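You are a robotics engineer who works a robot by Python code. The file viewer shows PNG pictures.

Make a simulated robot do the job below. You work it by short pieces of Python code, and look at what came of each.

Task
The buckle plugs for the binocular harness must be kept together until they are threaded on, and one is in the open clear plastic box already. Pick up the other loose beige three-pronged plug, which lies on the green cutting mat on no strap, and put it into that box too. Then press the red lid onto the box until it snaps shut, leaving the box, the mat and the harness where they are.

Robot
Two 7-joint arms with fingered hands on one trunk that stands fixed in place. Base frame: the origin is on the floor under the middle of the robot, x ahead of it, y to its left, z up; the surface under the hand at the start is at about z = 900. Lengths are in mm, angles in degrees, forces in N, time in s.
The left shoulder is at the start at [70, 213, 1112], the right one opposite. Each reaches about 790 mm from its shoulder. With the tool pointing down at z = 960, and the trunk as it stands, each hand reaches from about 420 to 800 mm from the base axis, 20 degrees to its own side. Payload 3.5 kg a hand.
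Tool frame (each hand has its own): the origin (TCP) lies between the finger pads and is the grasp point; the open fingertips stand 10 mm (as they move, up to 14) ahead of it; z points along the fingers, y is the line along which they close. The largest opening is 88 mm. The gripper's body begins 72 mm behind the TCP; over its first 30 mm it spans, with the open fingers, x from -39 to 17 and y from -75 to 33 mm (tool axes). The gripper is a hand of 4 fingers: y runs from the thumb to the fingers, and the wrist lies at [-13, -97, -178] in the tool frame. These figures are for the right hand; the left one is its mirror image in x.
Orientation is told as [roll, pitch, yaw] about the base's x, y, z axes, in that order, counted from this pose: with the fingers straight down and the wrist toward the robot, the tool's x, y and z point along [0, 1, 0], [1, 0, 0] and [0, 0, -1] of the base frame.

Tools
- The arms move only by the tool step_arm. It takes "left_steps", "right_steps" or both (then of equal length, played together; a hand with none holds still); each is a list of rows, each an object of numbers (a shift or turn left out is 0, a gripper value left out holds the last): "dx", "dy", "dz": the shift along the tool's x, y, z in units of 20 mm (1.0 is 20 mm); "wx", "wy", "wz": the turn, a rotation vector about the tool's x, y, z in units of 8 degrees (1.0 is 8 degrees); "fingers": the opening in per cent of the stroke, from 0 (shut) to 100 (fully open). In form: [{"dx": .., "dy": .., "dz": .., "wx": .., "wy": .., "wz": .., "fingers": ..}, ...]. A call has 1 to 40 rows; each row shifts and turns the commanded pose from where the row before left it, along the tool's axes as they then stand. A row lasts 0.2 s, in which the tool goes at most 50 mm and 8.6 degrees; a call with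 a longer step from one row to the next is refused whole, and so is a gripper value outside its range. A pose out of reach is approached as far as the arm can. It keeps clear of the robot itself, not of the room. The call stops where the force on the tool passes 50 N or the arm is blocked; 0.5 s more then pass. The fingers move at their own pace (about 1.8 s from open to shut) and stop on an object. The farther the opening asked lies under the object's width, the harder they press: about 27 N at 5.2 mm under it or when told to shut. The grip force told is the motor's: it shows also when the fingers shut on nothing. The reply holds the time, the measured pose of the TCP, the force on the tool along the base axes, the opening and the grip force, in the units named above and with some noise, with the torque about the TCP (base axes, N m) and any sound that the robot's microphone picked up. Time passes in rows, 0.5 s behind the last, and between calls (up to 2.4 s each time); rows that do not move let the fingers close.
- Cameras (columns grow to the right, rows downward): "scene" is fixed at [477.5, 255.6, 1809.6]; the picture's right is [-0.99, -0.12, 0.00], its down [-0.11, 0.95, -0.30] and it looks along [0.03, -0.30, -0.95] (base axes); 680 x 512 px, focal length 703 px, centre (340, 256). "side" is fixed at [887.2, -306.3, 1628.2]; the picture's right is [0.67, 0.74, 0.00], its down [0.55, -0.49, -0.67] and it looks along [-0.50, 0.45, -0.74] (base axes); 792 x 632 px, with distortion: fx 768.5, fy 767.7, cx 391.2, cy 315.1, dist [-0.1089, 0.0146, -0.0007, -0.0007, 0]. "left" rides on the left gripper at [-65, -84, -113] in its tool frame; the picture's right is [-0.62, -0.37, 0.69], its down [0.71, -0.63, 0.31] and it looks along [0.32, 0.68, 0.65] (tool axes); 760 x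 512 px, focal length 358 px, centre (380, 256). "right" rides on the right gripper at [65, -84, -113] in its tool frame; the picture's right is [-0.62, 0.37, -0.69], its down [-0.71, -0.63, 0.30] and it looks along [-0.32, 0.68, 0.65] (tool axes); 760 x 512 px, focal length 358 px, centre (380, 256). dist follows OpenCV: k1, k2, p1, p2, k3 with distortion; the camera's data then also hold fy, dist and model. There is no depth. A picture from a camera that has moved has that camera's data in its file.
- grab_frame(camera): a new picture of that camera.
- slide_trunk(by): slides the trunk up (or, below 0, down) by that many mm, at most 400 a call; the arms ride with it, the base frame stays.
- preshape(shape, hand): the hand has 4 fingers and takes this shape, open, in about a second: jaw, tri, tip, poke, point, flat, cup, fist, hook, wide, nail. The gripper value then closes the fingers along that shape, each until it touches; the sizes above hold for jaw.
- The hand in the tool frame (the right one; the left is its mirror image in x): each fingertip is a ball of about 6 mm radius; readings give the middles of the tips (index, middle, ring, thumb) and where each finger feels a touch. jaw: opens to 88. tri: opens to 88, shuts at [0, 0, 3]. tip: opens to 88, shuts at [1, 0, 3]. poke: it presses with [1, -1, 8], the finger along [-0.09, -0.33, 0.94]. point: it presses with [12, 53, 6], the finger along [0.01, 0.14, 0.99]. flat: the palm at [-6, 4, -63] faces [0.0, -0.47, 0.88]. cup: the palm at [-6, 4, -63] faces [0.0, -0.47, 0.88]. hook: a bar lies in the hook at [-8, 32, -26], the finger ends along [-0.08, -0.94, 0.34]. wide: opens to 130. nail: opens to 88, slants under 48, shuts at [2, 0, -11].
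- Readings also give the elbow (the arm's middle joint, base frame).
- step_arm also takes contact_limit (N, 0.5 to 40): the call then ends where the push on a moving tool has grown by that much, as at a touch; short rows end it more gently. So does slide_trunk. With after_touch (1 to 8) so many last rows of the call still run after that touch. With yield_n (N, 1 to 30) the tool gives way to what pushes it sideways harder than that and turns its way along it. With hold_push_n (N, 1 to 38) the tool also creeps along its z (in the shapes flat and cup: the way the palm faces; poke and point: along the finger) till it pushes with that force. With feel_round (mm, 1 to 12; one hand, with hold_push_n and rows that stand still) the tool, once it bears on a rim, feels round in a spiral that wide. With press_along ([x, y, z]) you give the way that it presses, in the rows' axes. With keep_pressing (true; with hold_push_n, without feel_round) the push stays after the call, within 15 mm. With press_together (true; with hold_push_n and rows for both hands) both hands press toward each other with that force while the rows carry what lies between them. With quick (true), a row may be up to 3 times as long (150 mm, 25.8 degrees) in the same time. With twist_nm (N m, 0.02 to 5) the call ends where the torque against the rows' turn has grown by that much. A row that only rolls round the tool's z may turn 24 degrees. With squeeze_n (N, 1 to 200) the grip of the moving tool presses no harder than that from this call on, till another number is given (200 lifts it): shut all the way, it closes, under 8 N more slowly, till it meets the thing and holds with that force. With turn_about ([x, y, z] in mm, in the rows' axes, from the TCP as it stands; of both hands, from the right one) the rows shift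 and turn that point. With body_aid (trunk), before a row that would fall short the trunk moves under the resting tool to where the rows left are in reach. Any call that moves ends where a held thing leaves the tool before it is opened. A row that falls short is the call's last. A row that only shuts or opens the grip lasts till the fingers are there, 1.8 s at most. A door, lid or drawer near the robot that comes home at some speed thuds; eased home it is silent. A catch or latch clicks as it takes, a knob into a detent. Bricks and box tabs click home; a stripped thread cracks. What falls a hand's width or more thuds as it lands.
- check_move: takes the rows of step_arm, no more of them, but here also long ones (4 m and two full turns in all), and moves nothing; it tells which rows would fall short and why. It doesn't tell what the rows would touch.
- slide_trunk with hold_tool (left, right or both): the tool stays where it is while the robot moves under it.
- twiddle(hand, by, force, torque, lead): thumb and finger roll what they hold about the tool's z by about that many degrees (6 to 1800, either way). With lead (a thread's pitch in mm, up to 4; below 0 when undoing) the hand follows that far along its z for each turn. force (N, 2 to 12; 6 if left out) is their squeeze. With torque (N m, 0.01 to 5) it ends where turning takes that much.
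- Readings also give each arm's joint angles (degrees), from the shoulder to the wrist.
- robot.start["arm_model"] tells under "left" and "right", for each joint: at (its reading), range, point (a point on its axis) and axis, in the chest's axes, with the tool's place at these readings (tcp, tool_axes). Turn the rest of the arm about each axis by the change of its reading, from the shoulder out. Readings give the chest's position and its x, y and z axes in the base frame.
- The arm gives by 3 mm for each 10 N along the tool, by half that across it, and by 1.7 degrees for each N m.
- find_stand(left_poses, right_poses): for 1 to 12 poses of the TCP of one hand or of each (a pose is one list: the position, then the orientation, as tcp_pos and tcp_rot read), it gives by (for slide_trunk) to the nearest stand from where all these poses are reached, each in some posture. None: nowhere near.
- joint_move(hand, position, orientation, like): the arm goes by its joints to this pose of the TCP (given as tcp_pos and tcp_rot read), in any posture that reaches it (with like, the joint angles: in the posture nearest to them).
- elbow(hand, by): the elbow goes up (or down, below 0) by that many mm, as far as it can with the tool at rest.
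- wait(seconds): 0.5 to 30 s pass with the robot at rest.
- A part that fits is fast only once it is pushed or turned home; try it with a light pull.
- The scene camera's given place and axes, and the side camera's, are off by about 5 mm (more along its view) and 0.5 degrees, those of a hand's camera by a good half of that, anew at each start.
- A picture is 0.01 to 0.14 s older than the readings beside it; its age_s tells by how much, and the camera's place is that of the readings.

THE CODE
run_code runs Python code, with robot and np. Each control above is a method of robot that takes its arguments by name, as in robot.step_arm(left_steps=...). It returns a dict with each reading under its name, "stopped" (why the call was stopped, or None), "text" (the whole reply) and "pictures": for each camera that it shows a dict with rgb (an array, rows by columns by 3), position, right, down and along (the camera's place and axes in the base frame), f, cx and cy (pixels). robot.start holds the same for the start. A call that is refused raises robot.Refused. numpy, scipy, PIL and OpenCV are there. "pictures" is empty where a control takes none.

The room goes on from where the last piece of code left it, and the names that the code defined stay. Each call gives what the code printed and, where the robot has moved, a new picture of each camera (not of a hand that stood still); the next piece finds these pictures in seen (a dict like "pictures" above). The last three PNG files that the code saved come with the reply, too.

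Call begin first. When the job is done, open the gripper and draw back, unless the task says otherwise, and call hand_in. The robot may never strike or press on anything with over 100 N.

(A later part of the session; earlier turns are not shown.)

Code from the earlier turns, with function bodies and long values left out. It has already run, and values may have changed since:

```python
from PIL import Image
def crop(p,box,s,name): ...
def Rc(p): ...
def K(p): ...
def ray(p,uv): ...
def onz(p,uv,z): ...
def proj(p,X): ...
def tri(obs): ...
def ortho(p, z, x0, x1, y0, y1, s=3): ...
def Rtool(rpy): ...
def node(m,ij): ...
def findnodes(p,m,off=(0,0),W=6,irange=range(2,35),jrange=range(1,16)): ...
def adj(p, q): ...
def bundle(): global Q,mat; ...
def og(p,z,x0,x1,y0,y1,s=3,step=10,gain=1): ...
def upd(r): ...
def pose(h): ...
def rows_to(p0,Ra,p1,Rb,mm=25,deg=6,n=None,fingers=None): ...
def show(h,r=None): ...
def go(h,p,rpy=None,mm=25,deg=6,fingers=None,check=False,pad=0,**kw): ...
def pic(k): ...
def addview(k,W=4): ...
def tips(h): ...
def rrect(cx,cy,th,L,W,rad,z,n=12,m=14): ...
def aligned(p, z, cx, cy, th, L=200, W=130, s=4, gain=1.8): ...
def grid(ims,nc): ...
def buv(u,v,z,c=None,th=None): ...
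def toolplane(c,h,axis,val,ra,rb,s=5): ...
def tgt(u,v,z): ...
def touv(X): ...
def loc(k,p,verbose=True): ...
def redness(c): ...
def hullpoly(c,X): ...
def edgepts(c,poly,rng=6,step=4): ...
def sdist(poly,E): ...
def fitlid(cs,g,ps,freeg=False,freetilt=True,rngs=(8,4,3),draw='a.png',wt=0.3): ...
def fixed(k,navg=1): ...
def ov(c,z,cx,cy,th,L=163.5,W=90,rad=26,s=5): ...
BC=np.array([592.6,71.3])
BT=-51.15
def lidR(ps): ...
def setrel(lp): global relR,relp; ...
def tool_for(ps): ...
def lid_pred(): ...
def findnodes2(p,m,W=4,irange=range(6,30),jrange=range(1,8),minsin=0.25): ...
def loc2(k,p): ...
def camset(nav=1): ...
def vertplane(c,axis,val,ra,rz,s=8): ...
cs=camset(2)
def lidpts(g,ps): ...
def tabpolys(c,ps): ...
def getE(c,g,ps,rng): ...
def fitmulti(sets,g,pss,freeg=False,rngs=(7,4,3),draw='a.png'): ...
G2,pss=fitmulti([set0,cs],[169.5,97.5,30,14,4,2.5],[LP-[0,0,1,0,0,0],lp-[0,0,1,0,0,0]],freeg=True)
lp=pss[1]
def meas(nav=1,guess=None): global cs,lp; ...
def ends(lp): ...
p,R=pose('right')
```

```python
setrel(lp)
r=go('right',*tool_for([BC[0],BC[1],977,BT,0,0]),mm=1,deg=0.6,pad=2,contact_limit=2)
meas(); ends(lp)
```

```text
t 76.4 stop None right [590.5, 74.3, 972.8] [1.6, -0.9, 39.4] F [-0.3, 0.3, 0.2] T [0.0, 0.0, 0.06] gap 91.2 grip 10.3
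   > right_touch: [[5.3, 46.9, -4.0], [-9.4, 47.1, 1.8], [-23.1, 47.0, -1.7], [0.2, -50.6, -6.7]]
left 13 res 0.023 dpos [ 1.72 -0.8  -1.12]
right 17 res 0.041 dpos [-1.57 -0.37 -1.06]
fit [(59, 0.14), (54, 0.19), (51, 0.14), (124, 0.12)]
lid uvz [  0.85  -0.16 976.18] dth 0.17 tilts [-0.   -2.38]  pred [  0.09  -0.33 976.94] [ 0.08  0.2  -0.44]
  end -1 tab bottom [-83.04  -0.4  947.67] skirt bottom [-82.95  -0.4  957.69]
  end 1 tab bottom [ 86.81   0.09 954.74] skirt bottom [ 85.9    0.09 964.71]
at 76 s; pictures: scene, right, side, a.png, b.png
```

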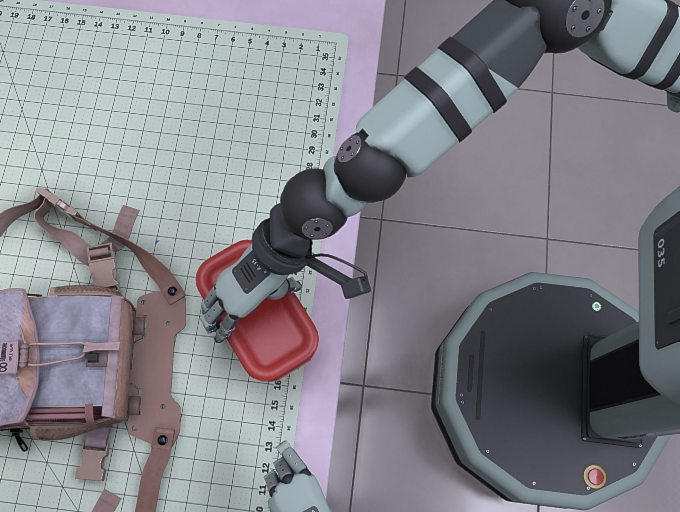

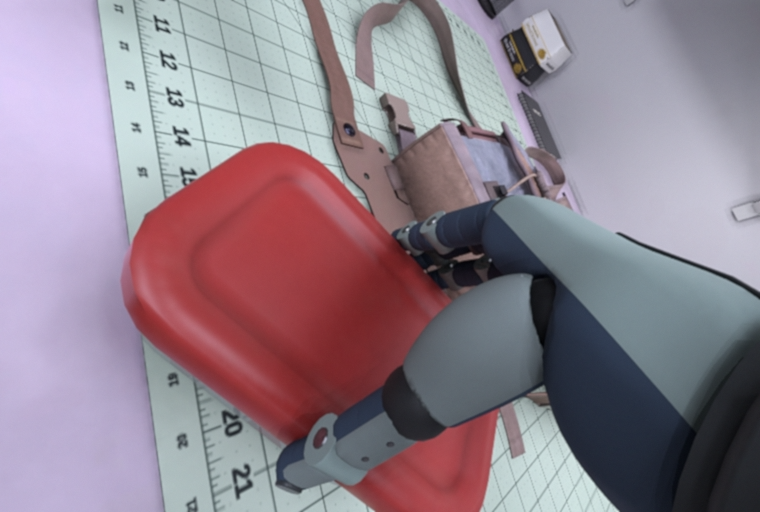

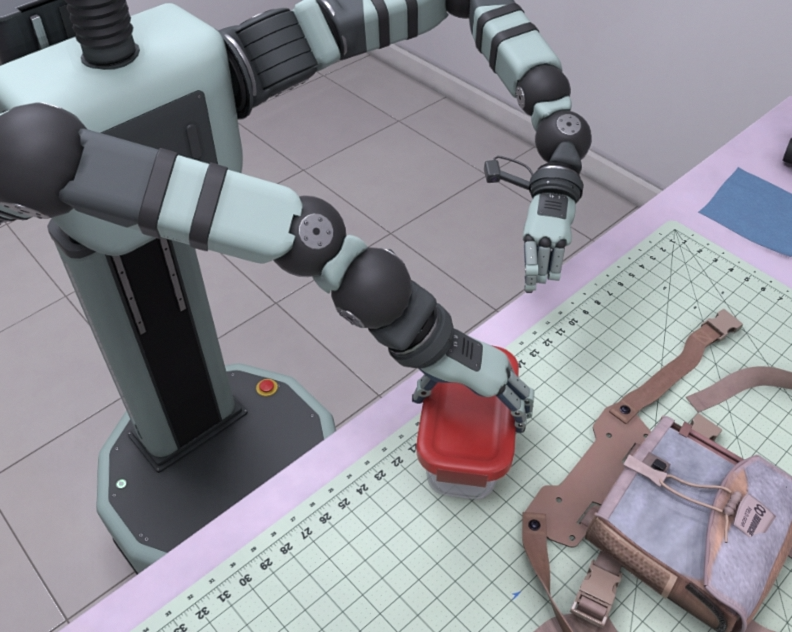

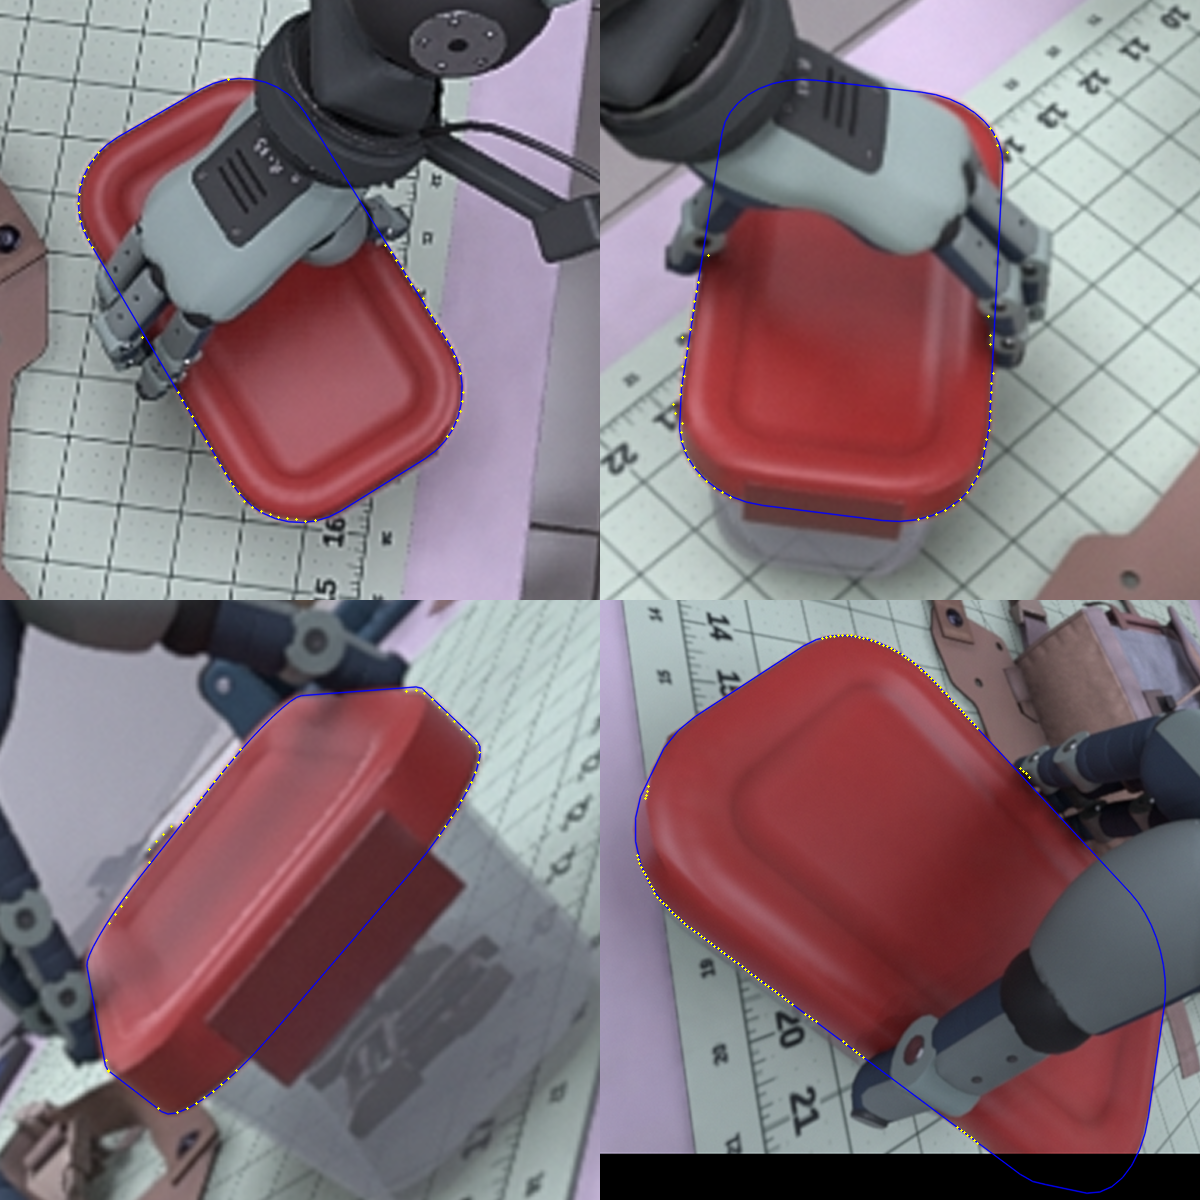

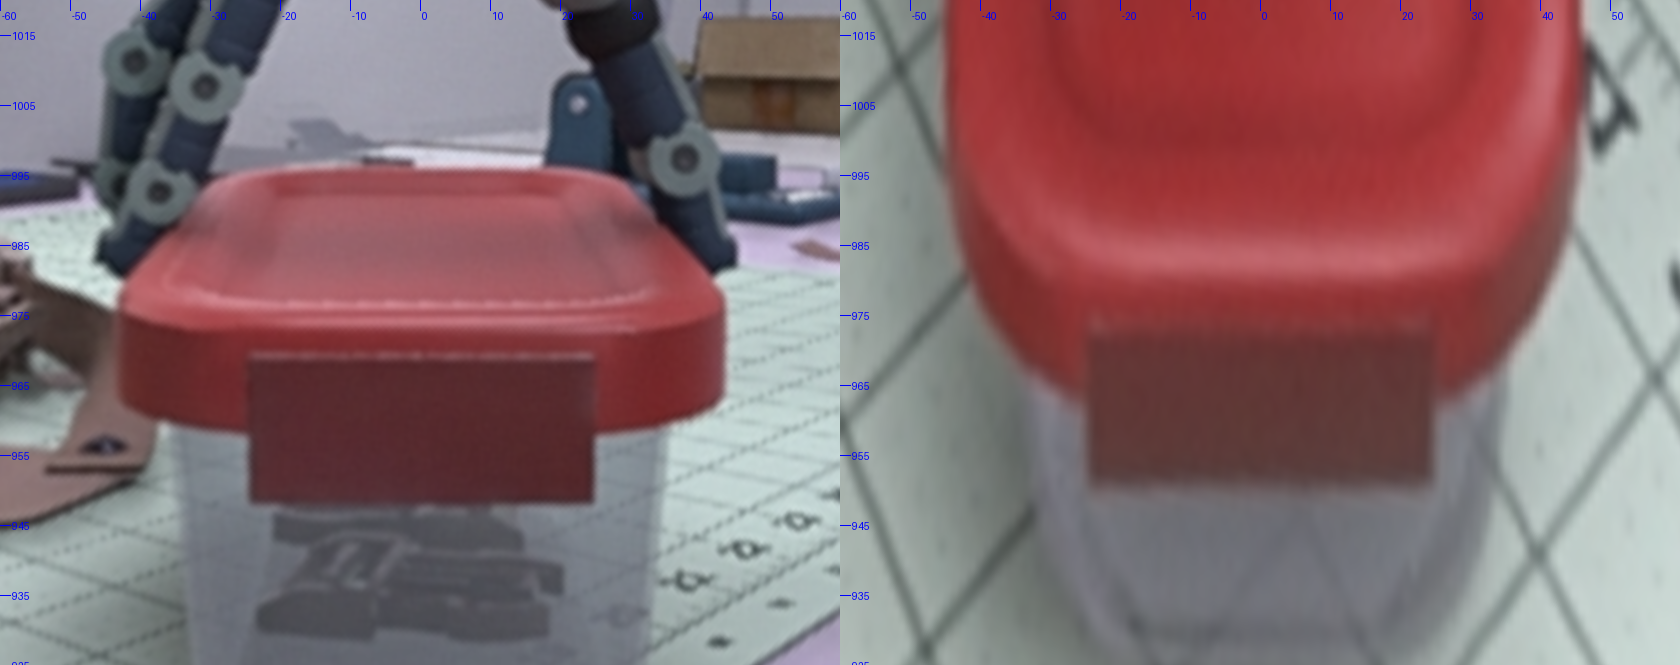

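```python
setrel(lp); p,R=pose('right')
r=go('right',p+[-0.5,0.7,-10],R,mm=1,pad=2,contact_limit=3)
meas(); ends(lp)
```

```text
t 79.2 stop None right [589.7, 75.3, 963.6] [1.7, -1.0, 39.4] F [0.9, 0.2, 0.4] T [0.05, 0.07, 0.0] gap 91.1 grip 10.2
   > right_touch: [[5.2, 46.8, -4.5], [-10.3, 46.4, 1.3], [-22.7, 47.0, -1.2], [-0.1, -51.1, -6.3]]
left 12 res 0.029 dpos [ 1.72 -0.91 -1.02]
right 15 res 0.048 dpos [-0.8  -1.19 -1.21]
fit [(60, 0.14), (56, 0.18), (55, 0.11), (136, 0.16)]
lid uvz [ -0.88  -0.17 967.68] dth 0.23 tilts [ 0.01 -0.02]  pred [ -0.43  -0.16 966.98] [ 0.17  0.1  -2.28]
  end -1 tab bottom [-85.87  -0.51 942.65] skirt bottom [-85.37  -0.51 952.65]
  end 1 tab bottom [ 84.13   0.17 942.71] skirt bottom [ 83.63   0.17 952.7 ]
at 79 s; pictures: scene, right, side, a.png, b.png
```

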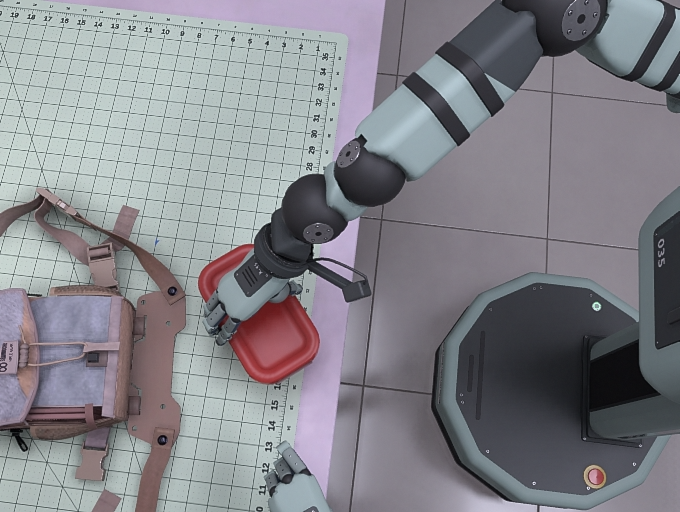

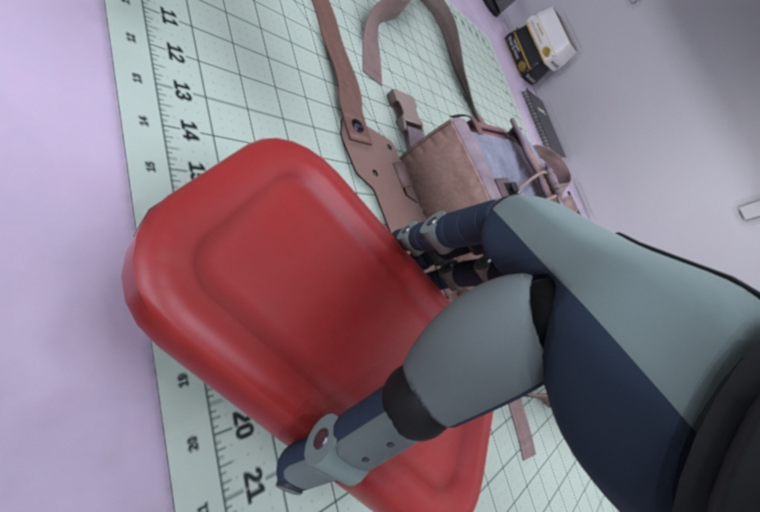

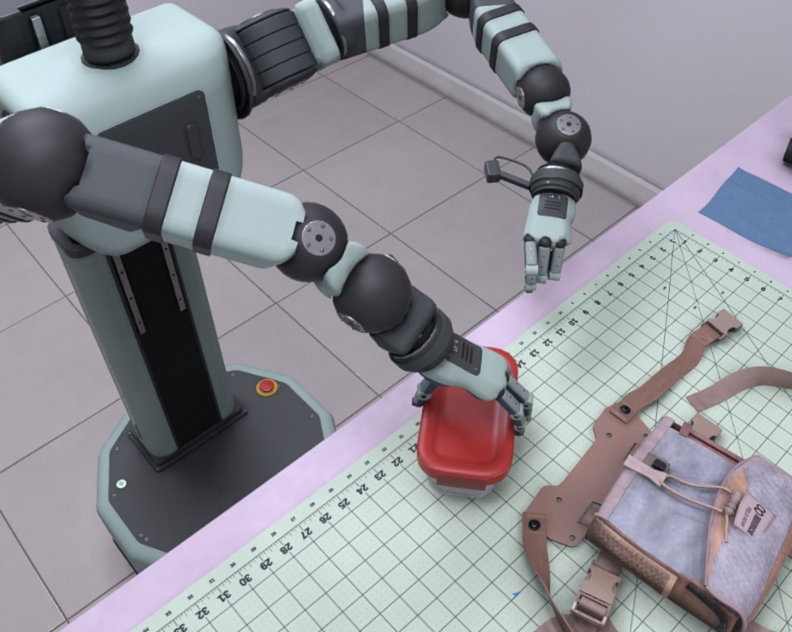

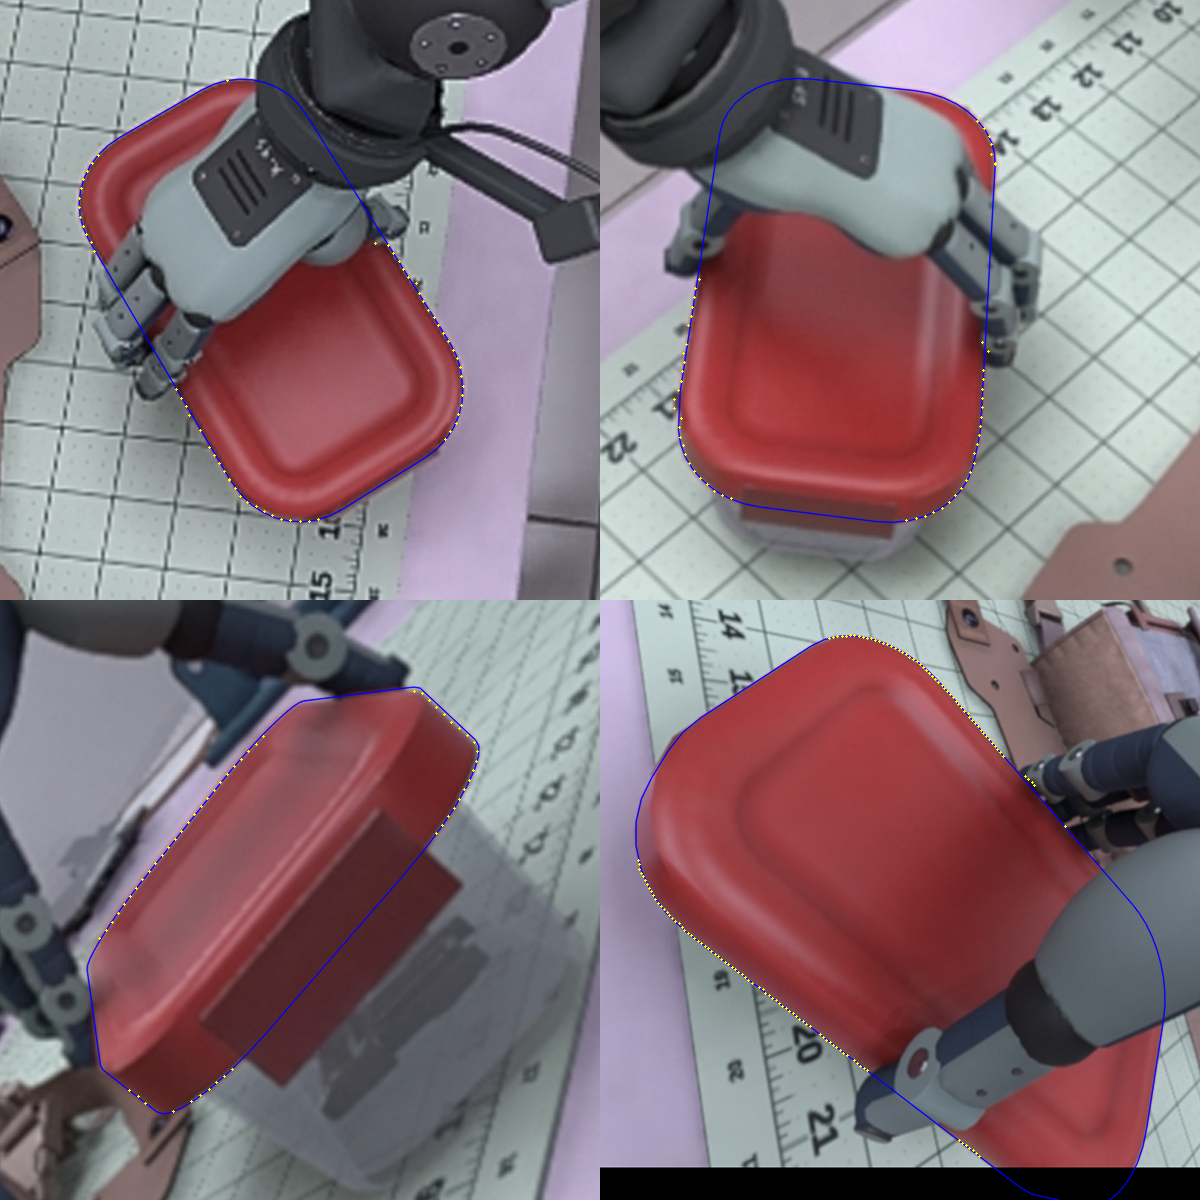

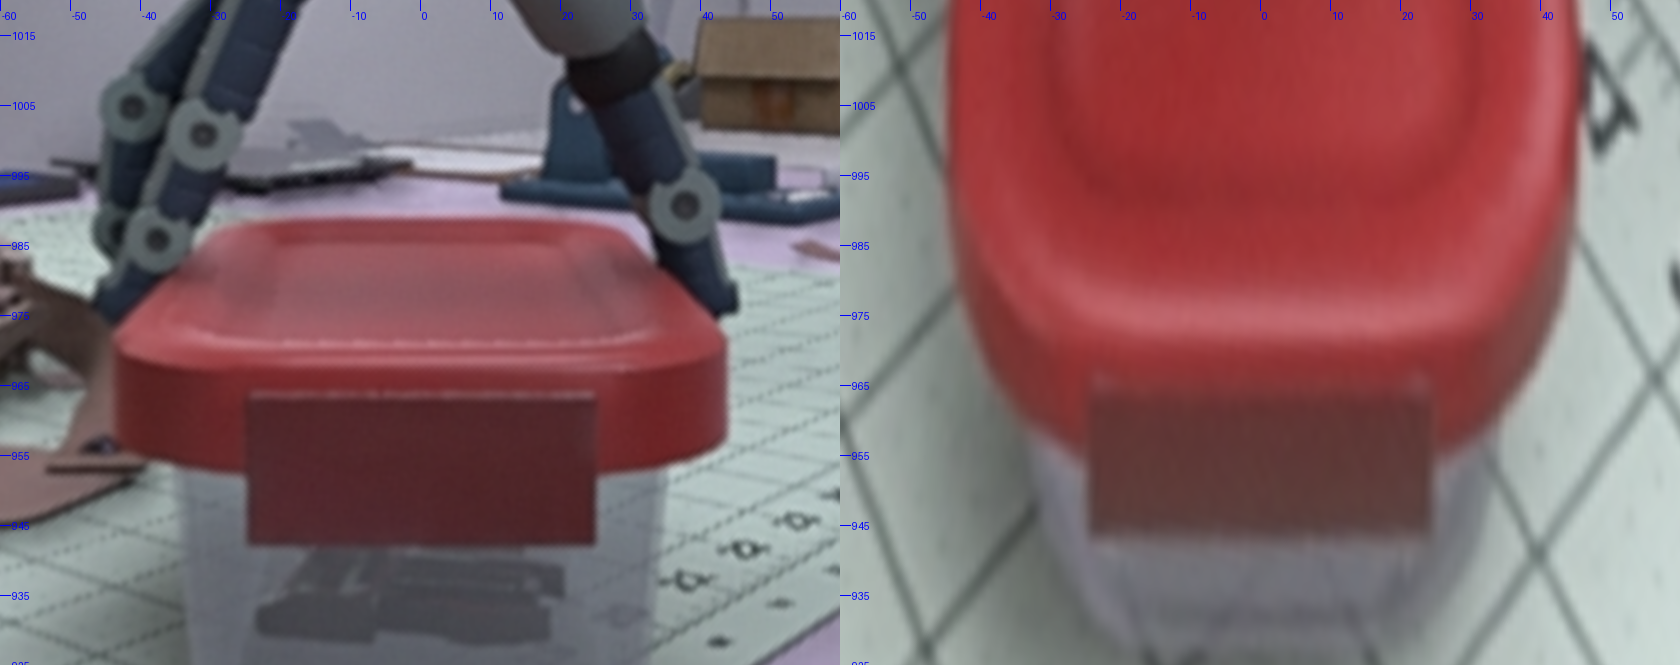

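```python
setrel(lp); p,R=pose('right')
r=go('right',p+[0.2,-0.3,-5],R,mm=0.7,pad=2,contact_limit=3)
r=upd(robot.step_arm(right_steps=[{'fingers':88},{'dz':0},{'dz':0}])); show('right',r)
p,R=pose('right')
r=go('right',p+[0,0,60],[0,0,39],mm=10,pad=2)
meas(guess=lp); ends(lp); lp_rest=lp.copy()
```

```text
t 80.8 stop stopped in row 5 (right hand): the force on the tool changed by as much as was asked; the commanded pose now lies on the row's line, as far along as the tool got right [590.0, 75.1, 963.5] [1.7, -1.0, 39.4] F [-0.6, 0.2, 0.4] T [0.03, 0.05, 0.04] gap 91.4 grip 9.9
   > right_touch: [[5.5, 46.1, -4.0], [-10.0, 47.6, 2.1], [-24.4, 47.3, -1.6], [0.6, -49.5, -5.6]]
t 82.5 stop None right [590.0, 76.4, 962.9] [1.7, -1.0, 39.4] F [0.0, -0.4, 0.3] T [-0.02, 0.02, 0.02] gap 114.8 grip 0.1
t 84.4 stop None right [590.1, 75.4, 1023.2] [0.2, 0.3, 39.3] F [-0.1, -0.3, 0.4] T [0.0, 0.01, 0.01] gap 114.5 grip 0.1
left 13 res 0.028 dpos [ 1.73 -0.84 -1.06]
right 51 res 0.055 dpos [-1.73 -1.01 -0.21]
fit [(59, 0.16), (84, 0.19), (70, 0.31), (170, 0.16)]
lid uvz [ -0.91  -0.59 967.54] dth 0.13 tilts [-0.33 -0.03]  pred [ -0.88  -0.17 967.68] [ 0.23  0.01 -0.02]
  end -1 tab bottom [-85.89  -0.92 942.5 ] skirt bottom [-85.4   -0.87 952.5 ]
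  end 1 tab bottom [ 84.11  -0.55 942.59] skirt bottom [ 83.6   -0.49 952.59]
at 84 s; pictures: scene, right, side, a.png, b.png
```

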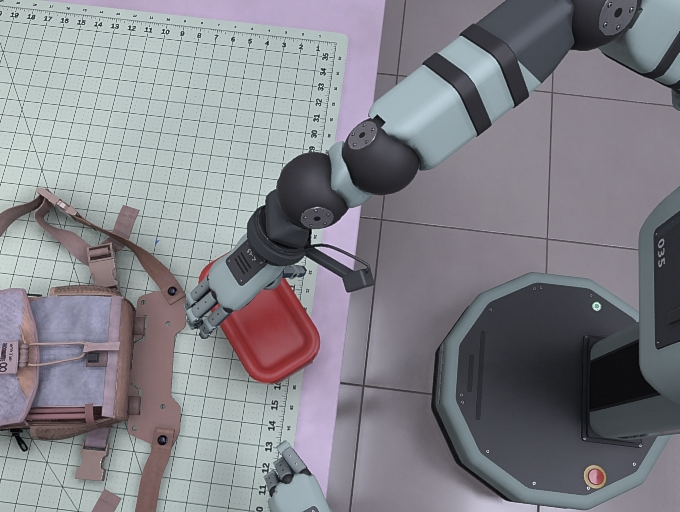

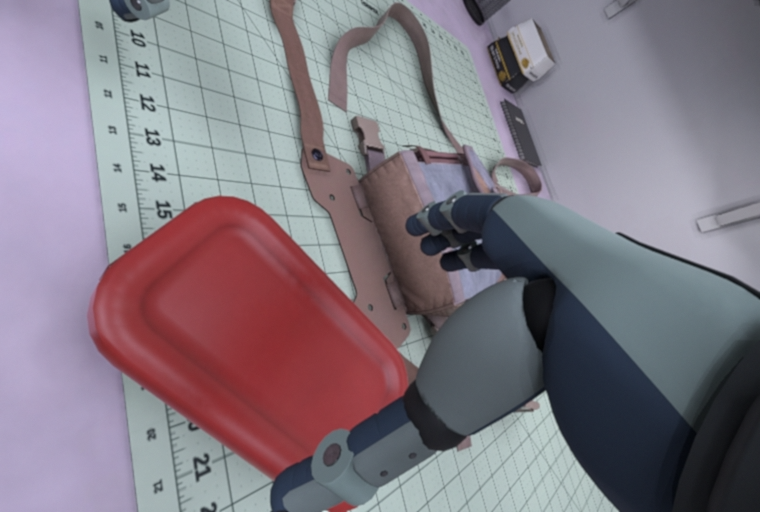

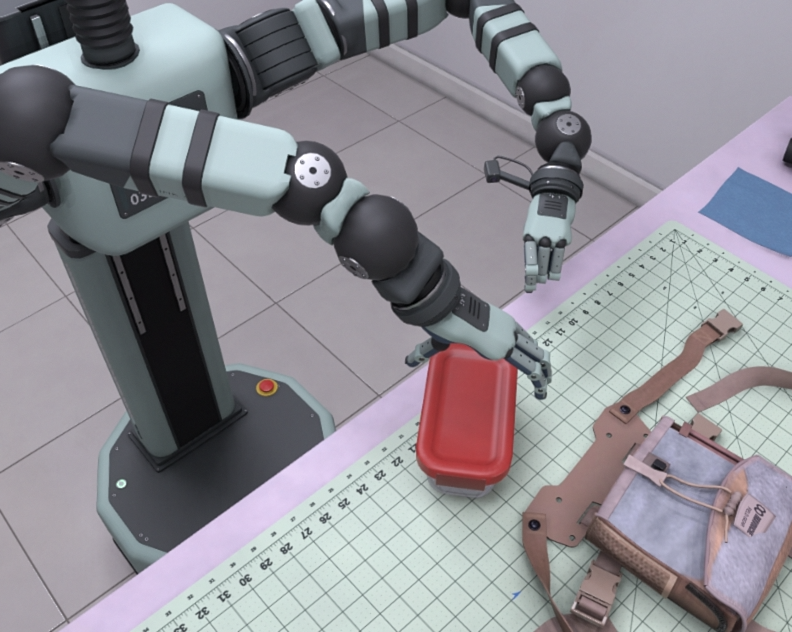

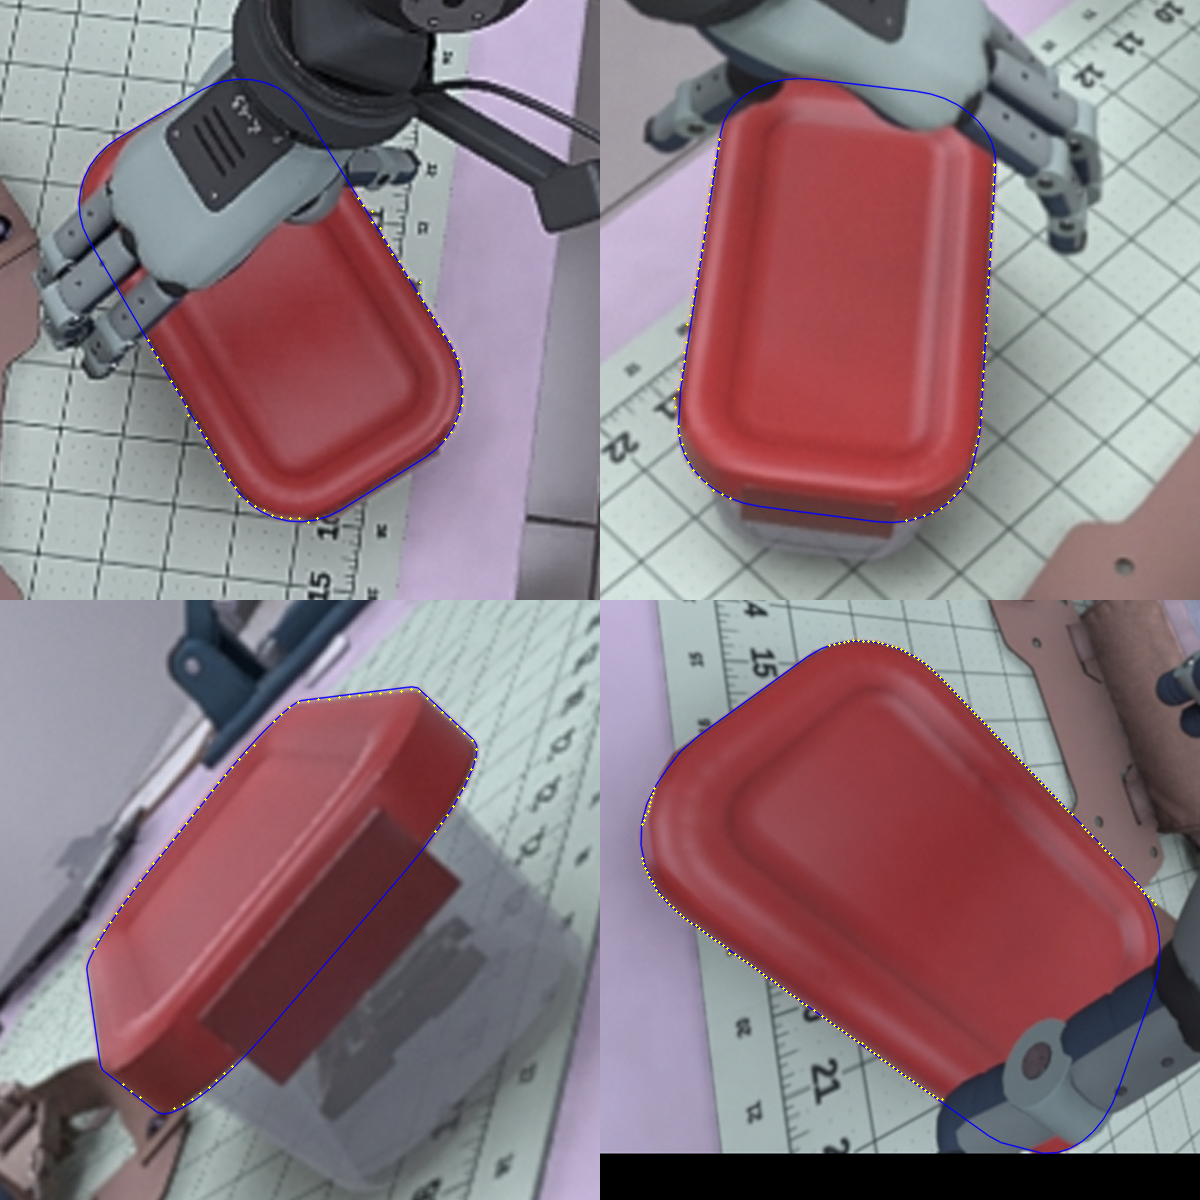

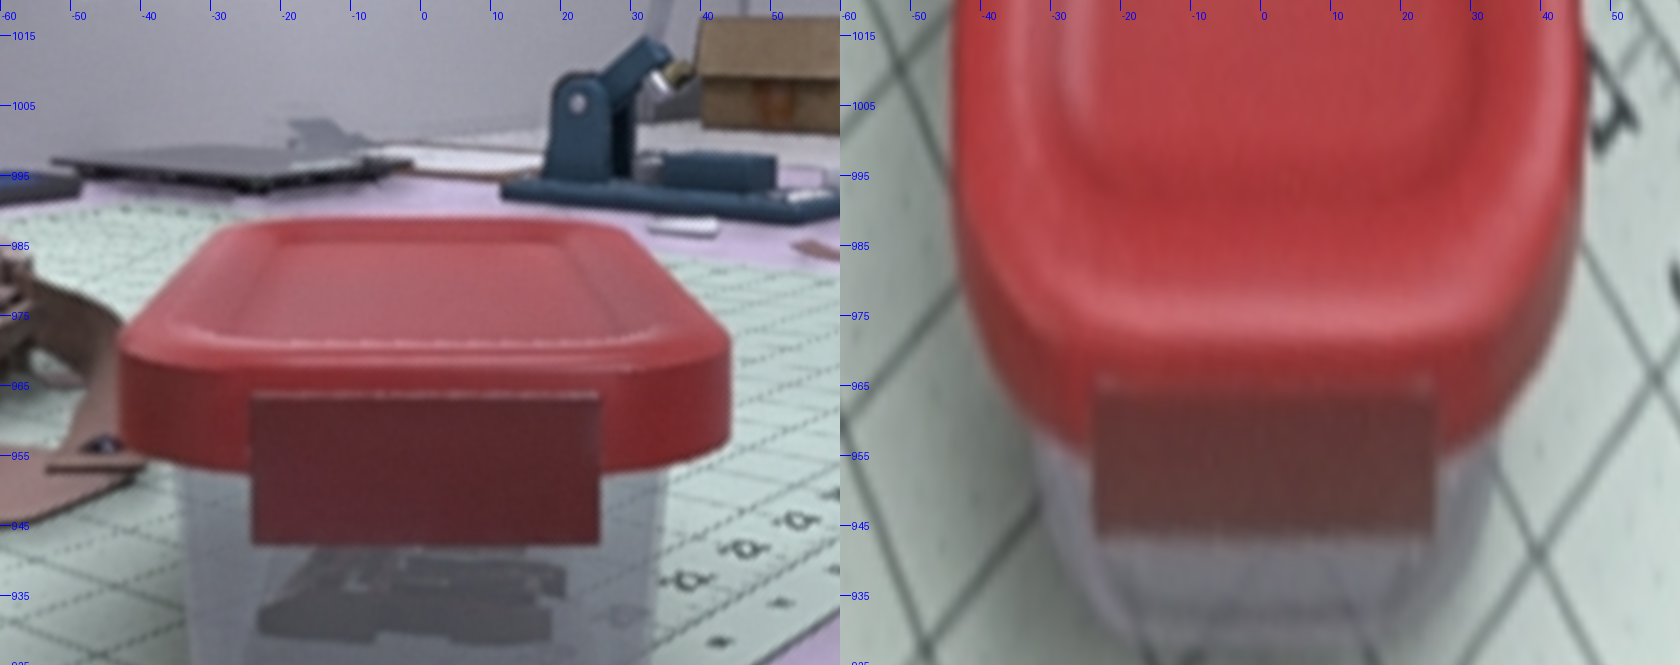

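```python
r=upd(robot.preshape(shape='fist',hand='right')); print(r['right_fingertips'],r['right_finger_gap'])
r=go('right',buv(-5,0,1000),[0,0,39],mm=8,pad=2,squeeze_n=200)
cl=loc2('left',pic('left'))
Image.fromarray(toolplane(cl,'right','x',-5,(-70,70),(-110,50),6)).save('a.png')
print(r['text'])
```

```text
[[4.6, -4.4, -45.2], [-8.1, -7.0, -42.8], [-21.3, -9.1, -48.5], [17.2, 17.8, -17.0]] 0.0
t 87.1 stop None right [589.5, 77.5, 1001.0] [-0.2, 0.0, 38.7] F [0.1, -0.1, 0.3] T [0.02, 0.04, 0.0] gap 0.0 grip 0.1
left 13 res 0.041 dpos [ 1.77 -0.83 -1.07]
t: 87.1
left_tcp_pos: [518.8, 249.4, 965.5]
left_tcp_rot: [-0.4, -30.1, -54.9]
left_force: [0.5, -0.3, 0.7]
left_mean force: [-0.21, 0.15, -0.33]
left_wrist_torque: [-0.01, 0.03, 0.0]
left_finger_gap: 41.7
left_grip_force: 0.0
left_shape: nail
left_fingertips: [[-0.4, 26.6, -10.9], [6.4, -3.8, -39.3], [21.5, -5.9, -47.2], [-0.6, -27.2, -12.4]]
left_joint angles: [128.2, 74.3, 39.7, 105.1, 7.6, -27.9, -95.4]
left_elbow: [161.9, 492.3, 1154.6]
right_tcp_pos: [589.5, 77.5, 1001.0]
right_tcp_rot: [-0.2, 0.0, 38.7]
right_force: [0.1, -0.1, 0.3]
right_mean force: [0.45, 0.13, -0.35]
right_wrist_torque: [0.02, 0.04, 0.0]
right_finger_gap: 0.0
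right_grip_force: 0.1
right_shape: fist
right_fingertips: [[4.2, -4.2, -48.2], [-8.2, -6.1, -48.0], [-20.7, -8.3, -53.3], [16.7, 15.1, -16.9]]
right_joint angles: [129.4, -4.0, 44.7, 73.8, 23.4, -21.3, -32.0]
right_elbow: [309.4, -172.4, 1281.0]
right joints allow a turn about the tool's z of: [40.0, -60.0]
trunk travel left (down, up): [-675.0, 165.0]
chest position: [3.7, 2.9, 1110.8]
chest axes: [[1.0, 0.0, -0.0032], [0.0, 1.0, -0.0018], [0.0032, 0.0018, 1.0]]
at 87 s; pictures: scene, right, side, a.png
```

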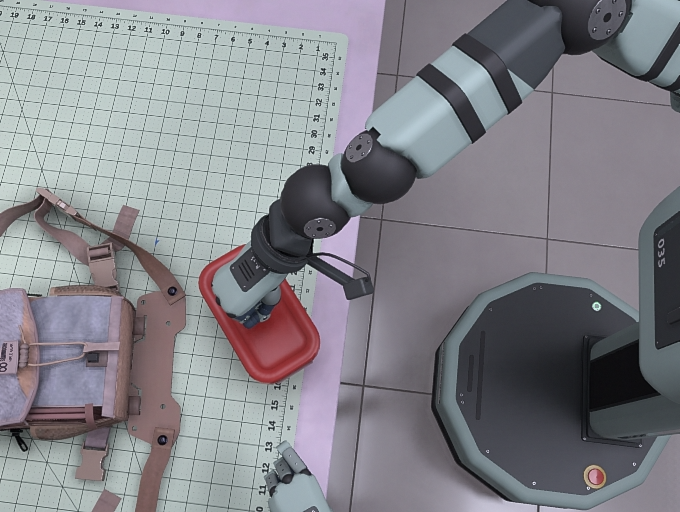

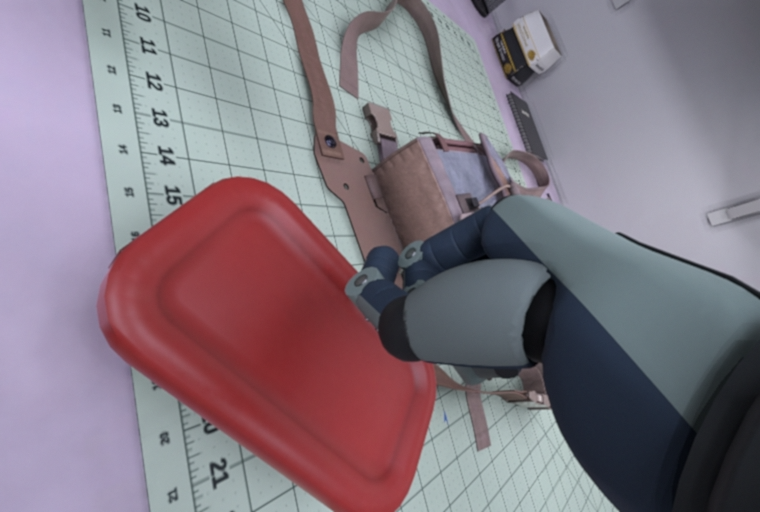

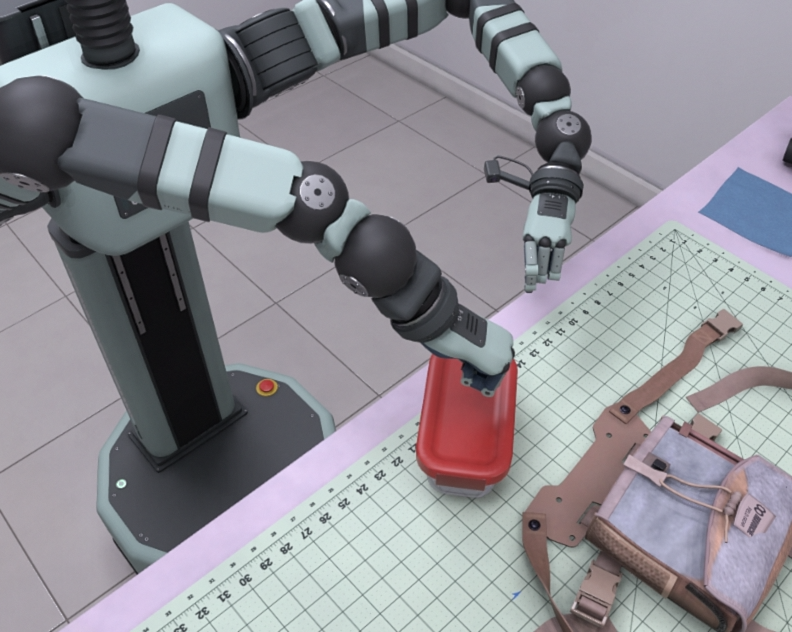

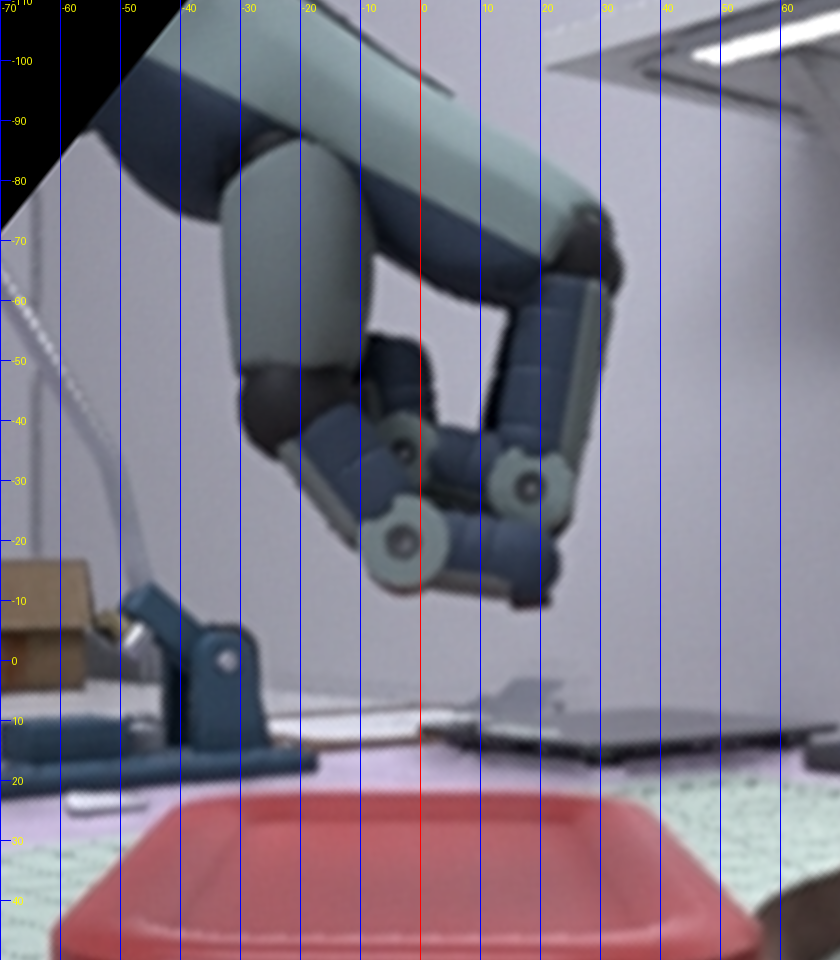

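```python
r=go('right',buv(-5,0,1015),[0,0,39],mm=8)
r=upd(robot.preshape(shape='jaw',hand='right'))
r=upd(robot.step_arm(right_steps=[{'fingers':0},{'dz':0}],squeeze_n=200)); print(r['right_fingertips'],r['right_finger_gap'],r['right_grip_force'])
c0=buv(-6,0,0)+[1,0.8,0]
r=go('right',c0+[0,0,985],[0,0,39],mm=6,contact_limit=3)
r=go('right',c0+[0,0,968],[0,0,39],mm=1.5,contact_limit=4)
print(r['right_fingertips']); print(touv(tips('right')))
```

```text
t 87.9 stop None right [589.6, 72.2, 1014.2] [-0.2, 0.0, 39.3] F [-0.8, 0.2, 0.3] T [-0.02, -0.02, 0.01] gap 0.0 grip 0.1
[[5.0, 1.5, 2.8], [-9.8, 2.0, 3.4], [-22.2, 2.4, 0.2], [-1.3, -3.5, 1.7]] 0.0 27.2
t 94.8 stop None right [589.3, 78.2, 984.4] [0.2, -0.2, 38.7] F [0.0, -0.5, -0.1] T [0.0, -0.01, 0.02] gap 0.0 grip 27.2
t 97.5 stop stopped in row 11 (right hand): the force on the tool changed by as much as was asked; the commanded pose now lies on the row's line, as far along as the tool got right [591.1, 76.7, 972.5] [0.0, 0.1, 38.9] F [0.7, -0.5, 0.5] T [-0.02, 0.0, -0.02] gap 0.0 grip 27.1
[[4.6, -1.6, 1.9], [-8.0, 1.2, 2.1], [-22.2, 2.4, 0.2], [-1.1, 2.6, -0.6]]
[[ -9.74   0.61 970.6 ]
 [  2.85   3.42 970.4 ]
 [ 17.05   4.64 972.3 ]
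 [ -4.05   4.82 973.1 ]]
at 97 s; pictures: scene, right, side
```

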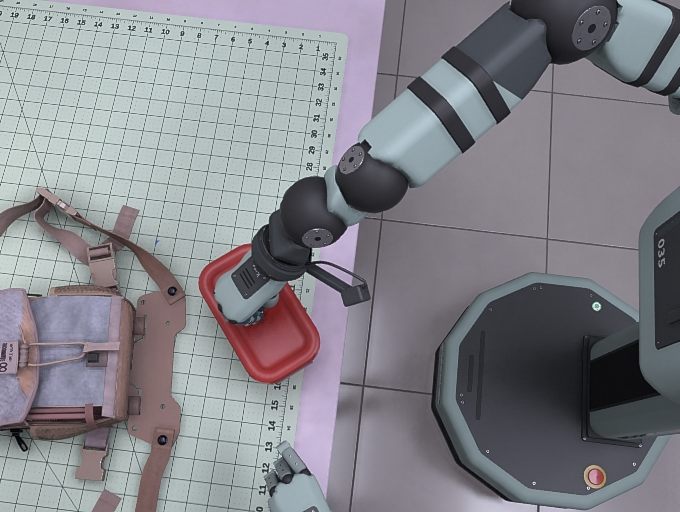

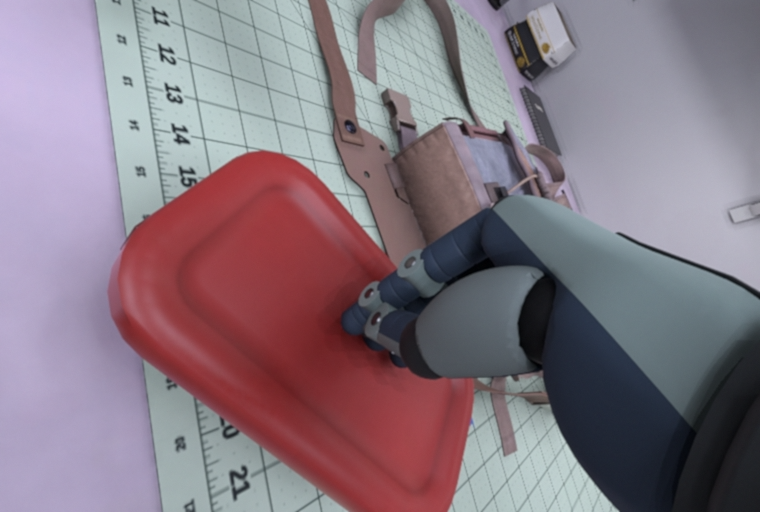

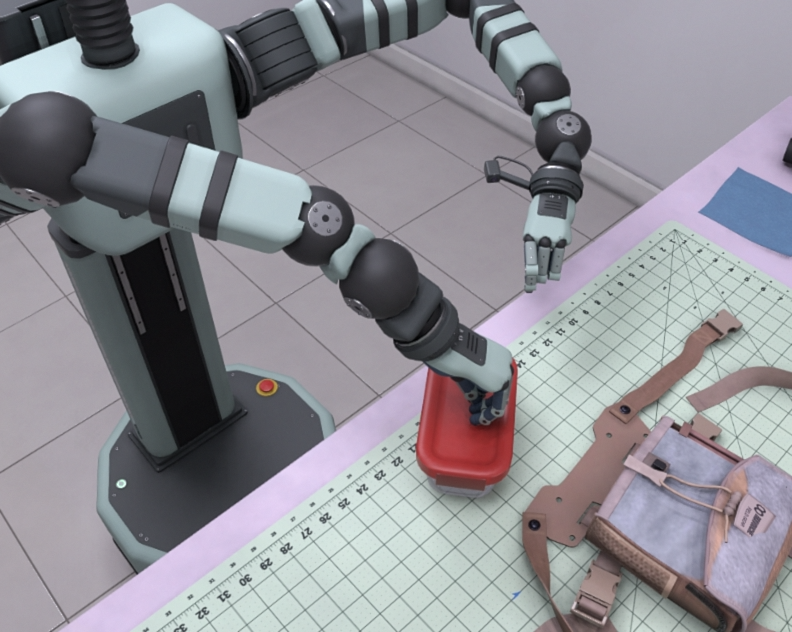

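```python
for f in (10,20,30):
    r=upd(robot.step_arm(right_steps=[{'dz':0}]*8,hold_push_n=f,keep_pressing=True)); show('right',r); print(r.get('right_mean force'),r['right_fingertips'])
    if 'click' in r['text'].lower() or 'snap' in r['text'].lower(): print(r['text']); break
meas(guess=lp); ends(lp)
```

```text
t 99.2 stop None right [591.3, 76.9, 972.0] [-0.1, -0.2, 38.9] F [0.5, -0.6, 9.5] T [-0.02, -0.02, 0.01] gap 0.0 grip 26.9
[1.1, 0.42, 8.32] [[4.6, -1.6, 1.9], [-8.0, 1.2, 2.1], [-22.2, 2.4, 0.2], [-1.1, 2.6, -0.6]]
t 101.0 stop None right [591.5, 77.2, 971.5] [0.0, -0.7, 38.8] F [-0.1, -0.2, 20.3] T [-0.01, 0.06, -0.02] gap 0.0 grip 27.4
[-0.19, -0.14, 17.98] [[4.6, -1.6, 1.9], [-8.0, 1.2, 2.1], [-22.2, 2.4, 0.2], [-1.1, 2.6, -0.6]]
t 102.8 stop None right [591.9, 77.7, 971.1] [0.0, -1.0, 38.8] F [-0.6, -1.5, 29.0] T [0.03, 0.13, -0.04] gap 0.0 grip 27.0
[-0.08, -0.56, 28.14] [[5.1, -3.1, 0.4], [-8.9, 0.5, 1.1], [-22.2, 2.4, 0.2], [-1.1, 2.6, -0.6]]
left 13 res 0.029 dpos [ 2.89 -2.27 -1.83]
right 14 res 0.036 dpos [-2.01 -1.42 -1.12]
fit [(81, 0.12), (70, 0.17), (58, 0.2), (150, 0.14)]
lid uvz [ -1.02  -0.69 967.59] dth 0.18 tilts [-0.18 -0.03]  pred [ -0.91  -0.59 967.54] [ 0.13 -0.33 -0.03]
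  end -1 tab bottom [-86.01  -1.04 942.55] skirt bottom [-85.51  -1.01 952.55]
  end 1 tab bottom [ 83.99  -0.5  942.63] skirt bottom [ 83.48  -0.47 952.63]
at 103 s; pictures: scene, side, a.png, b.png
```

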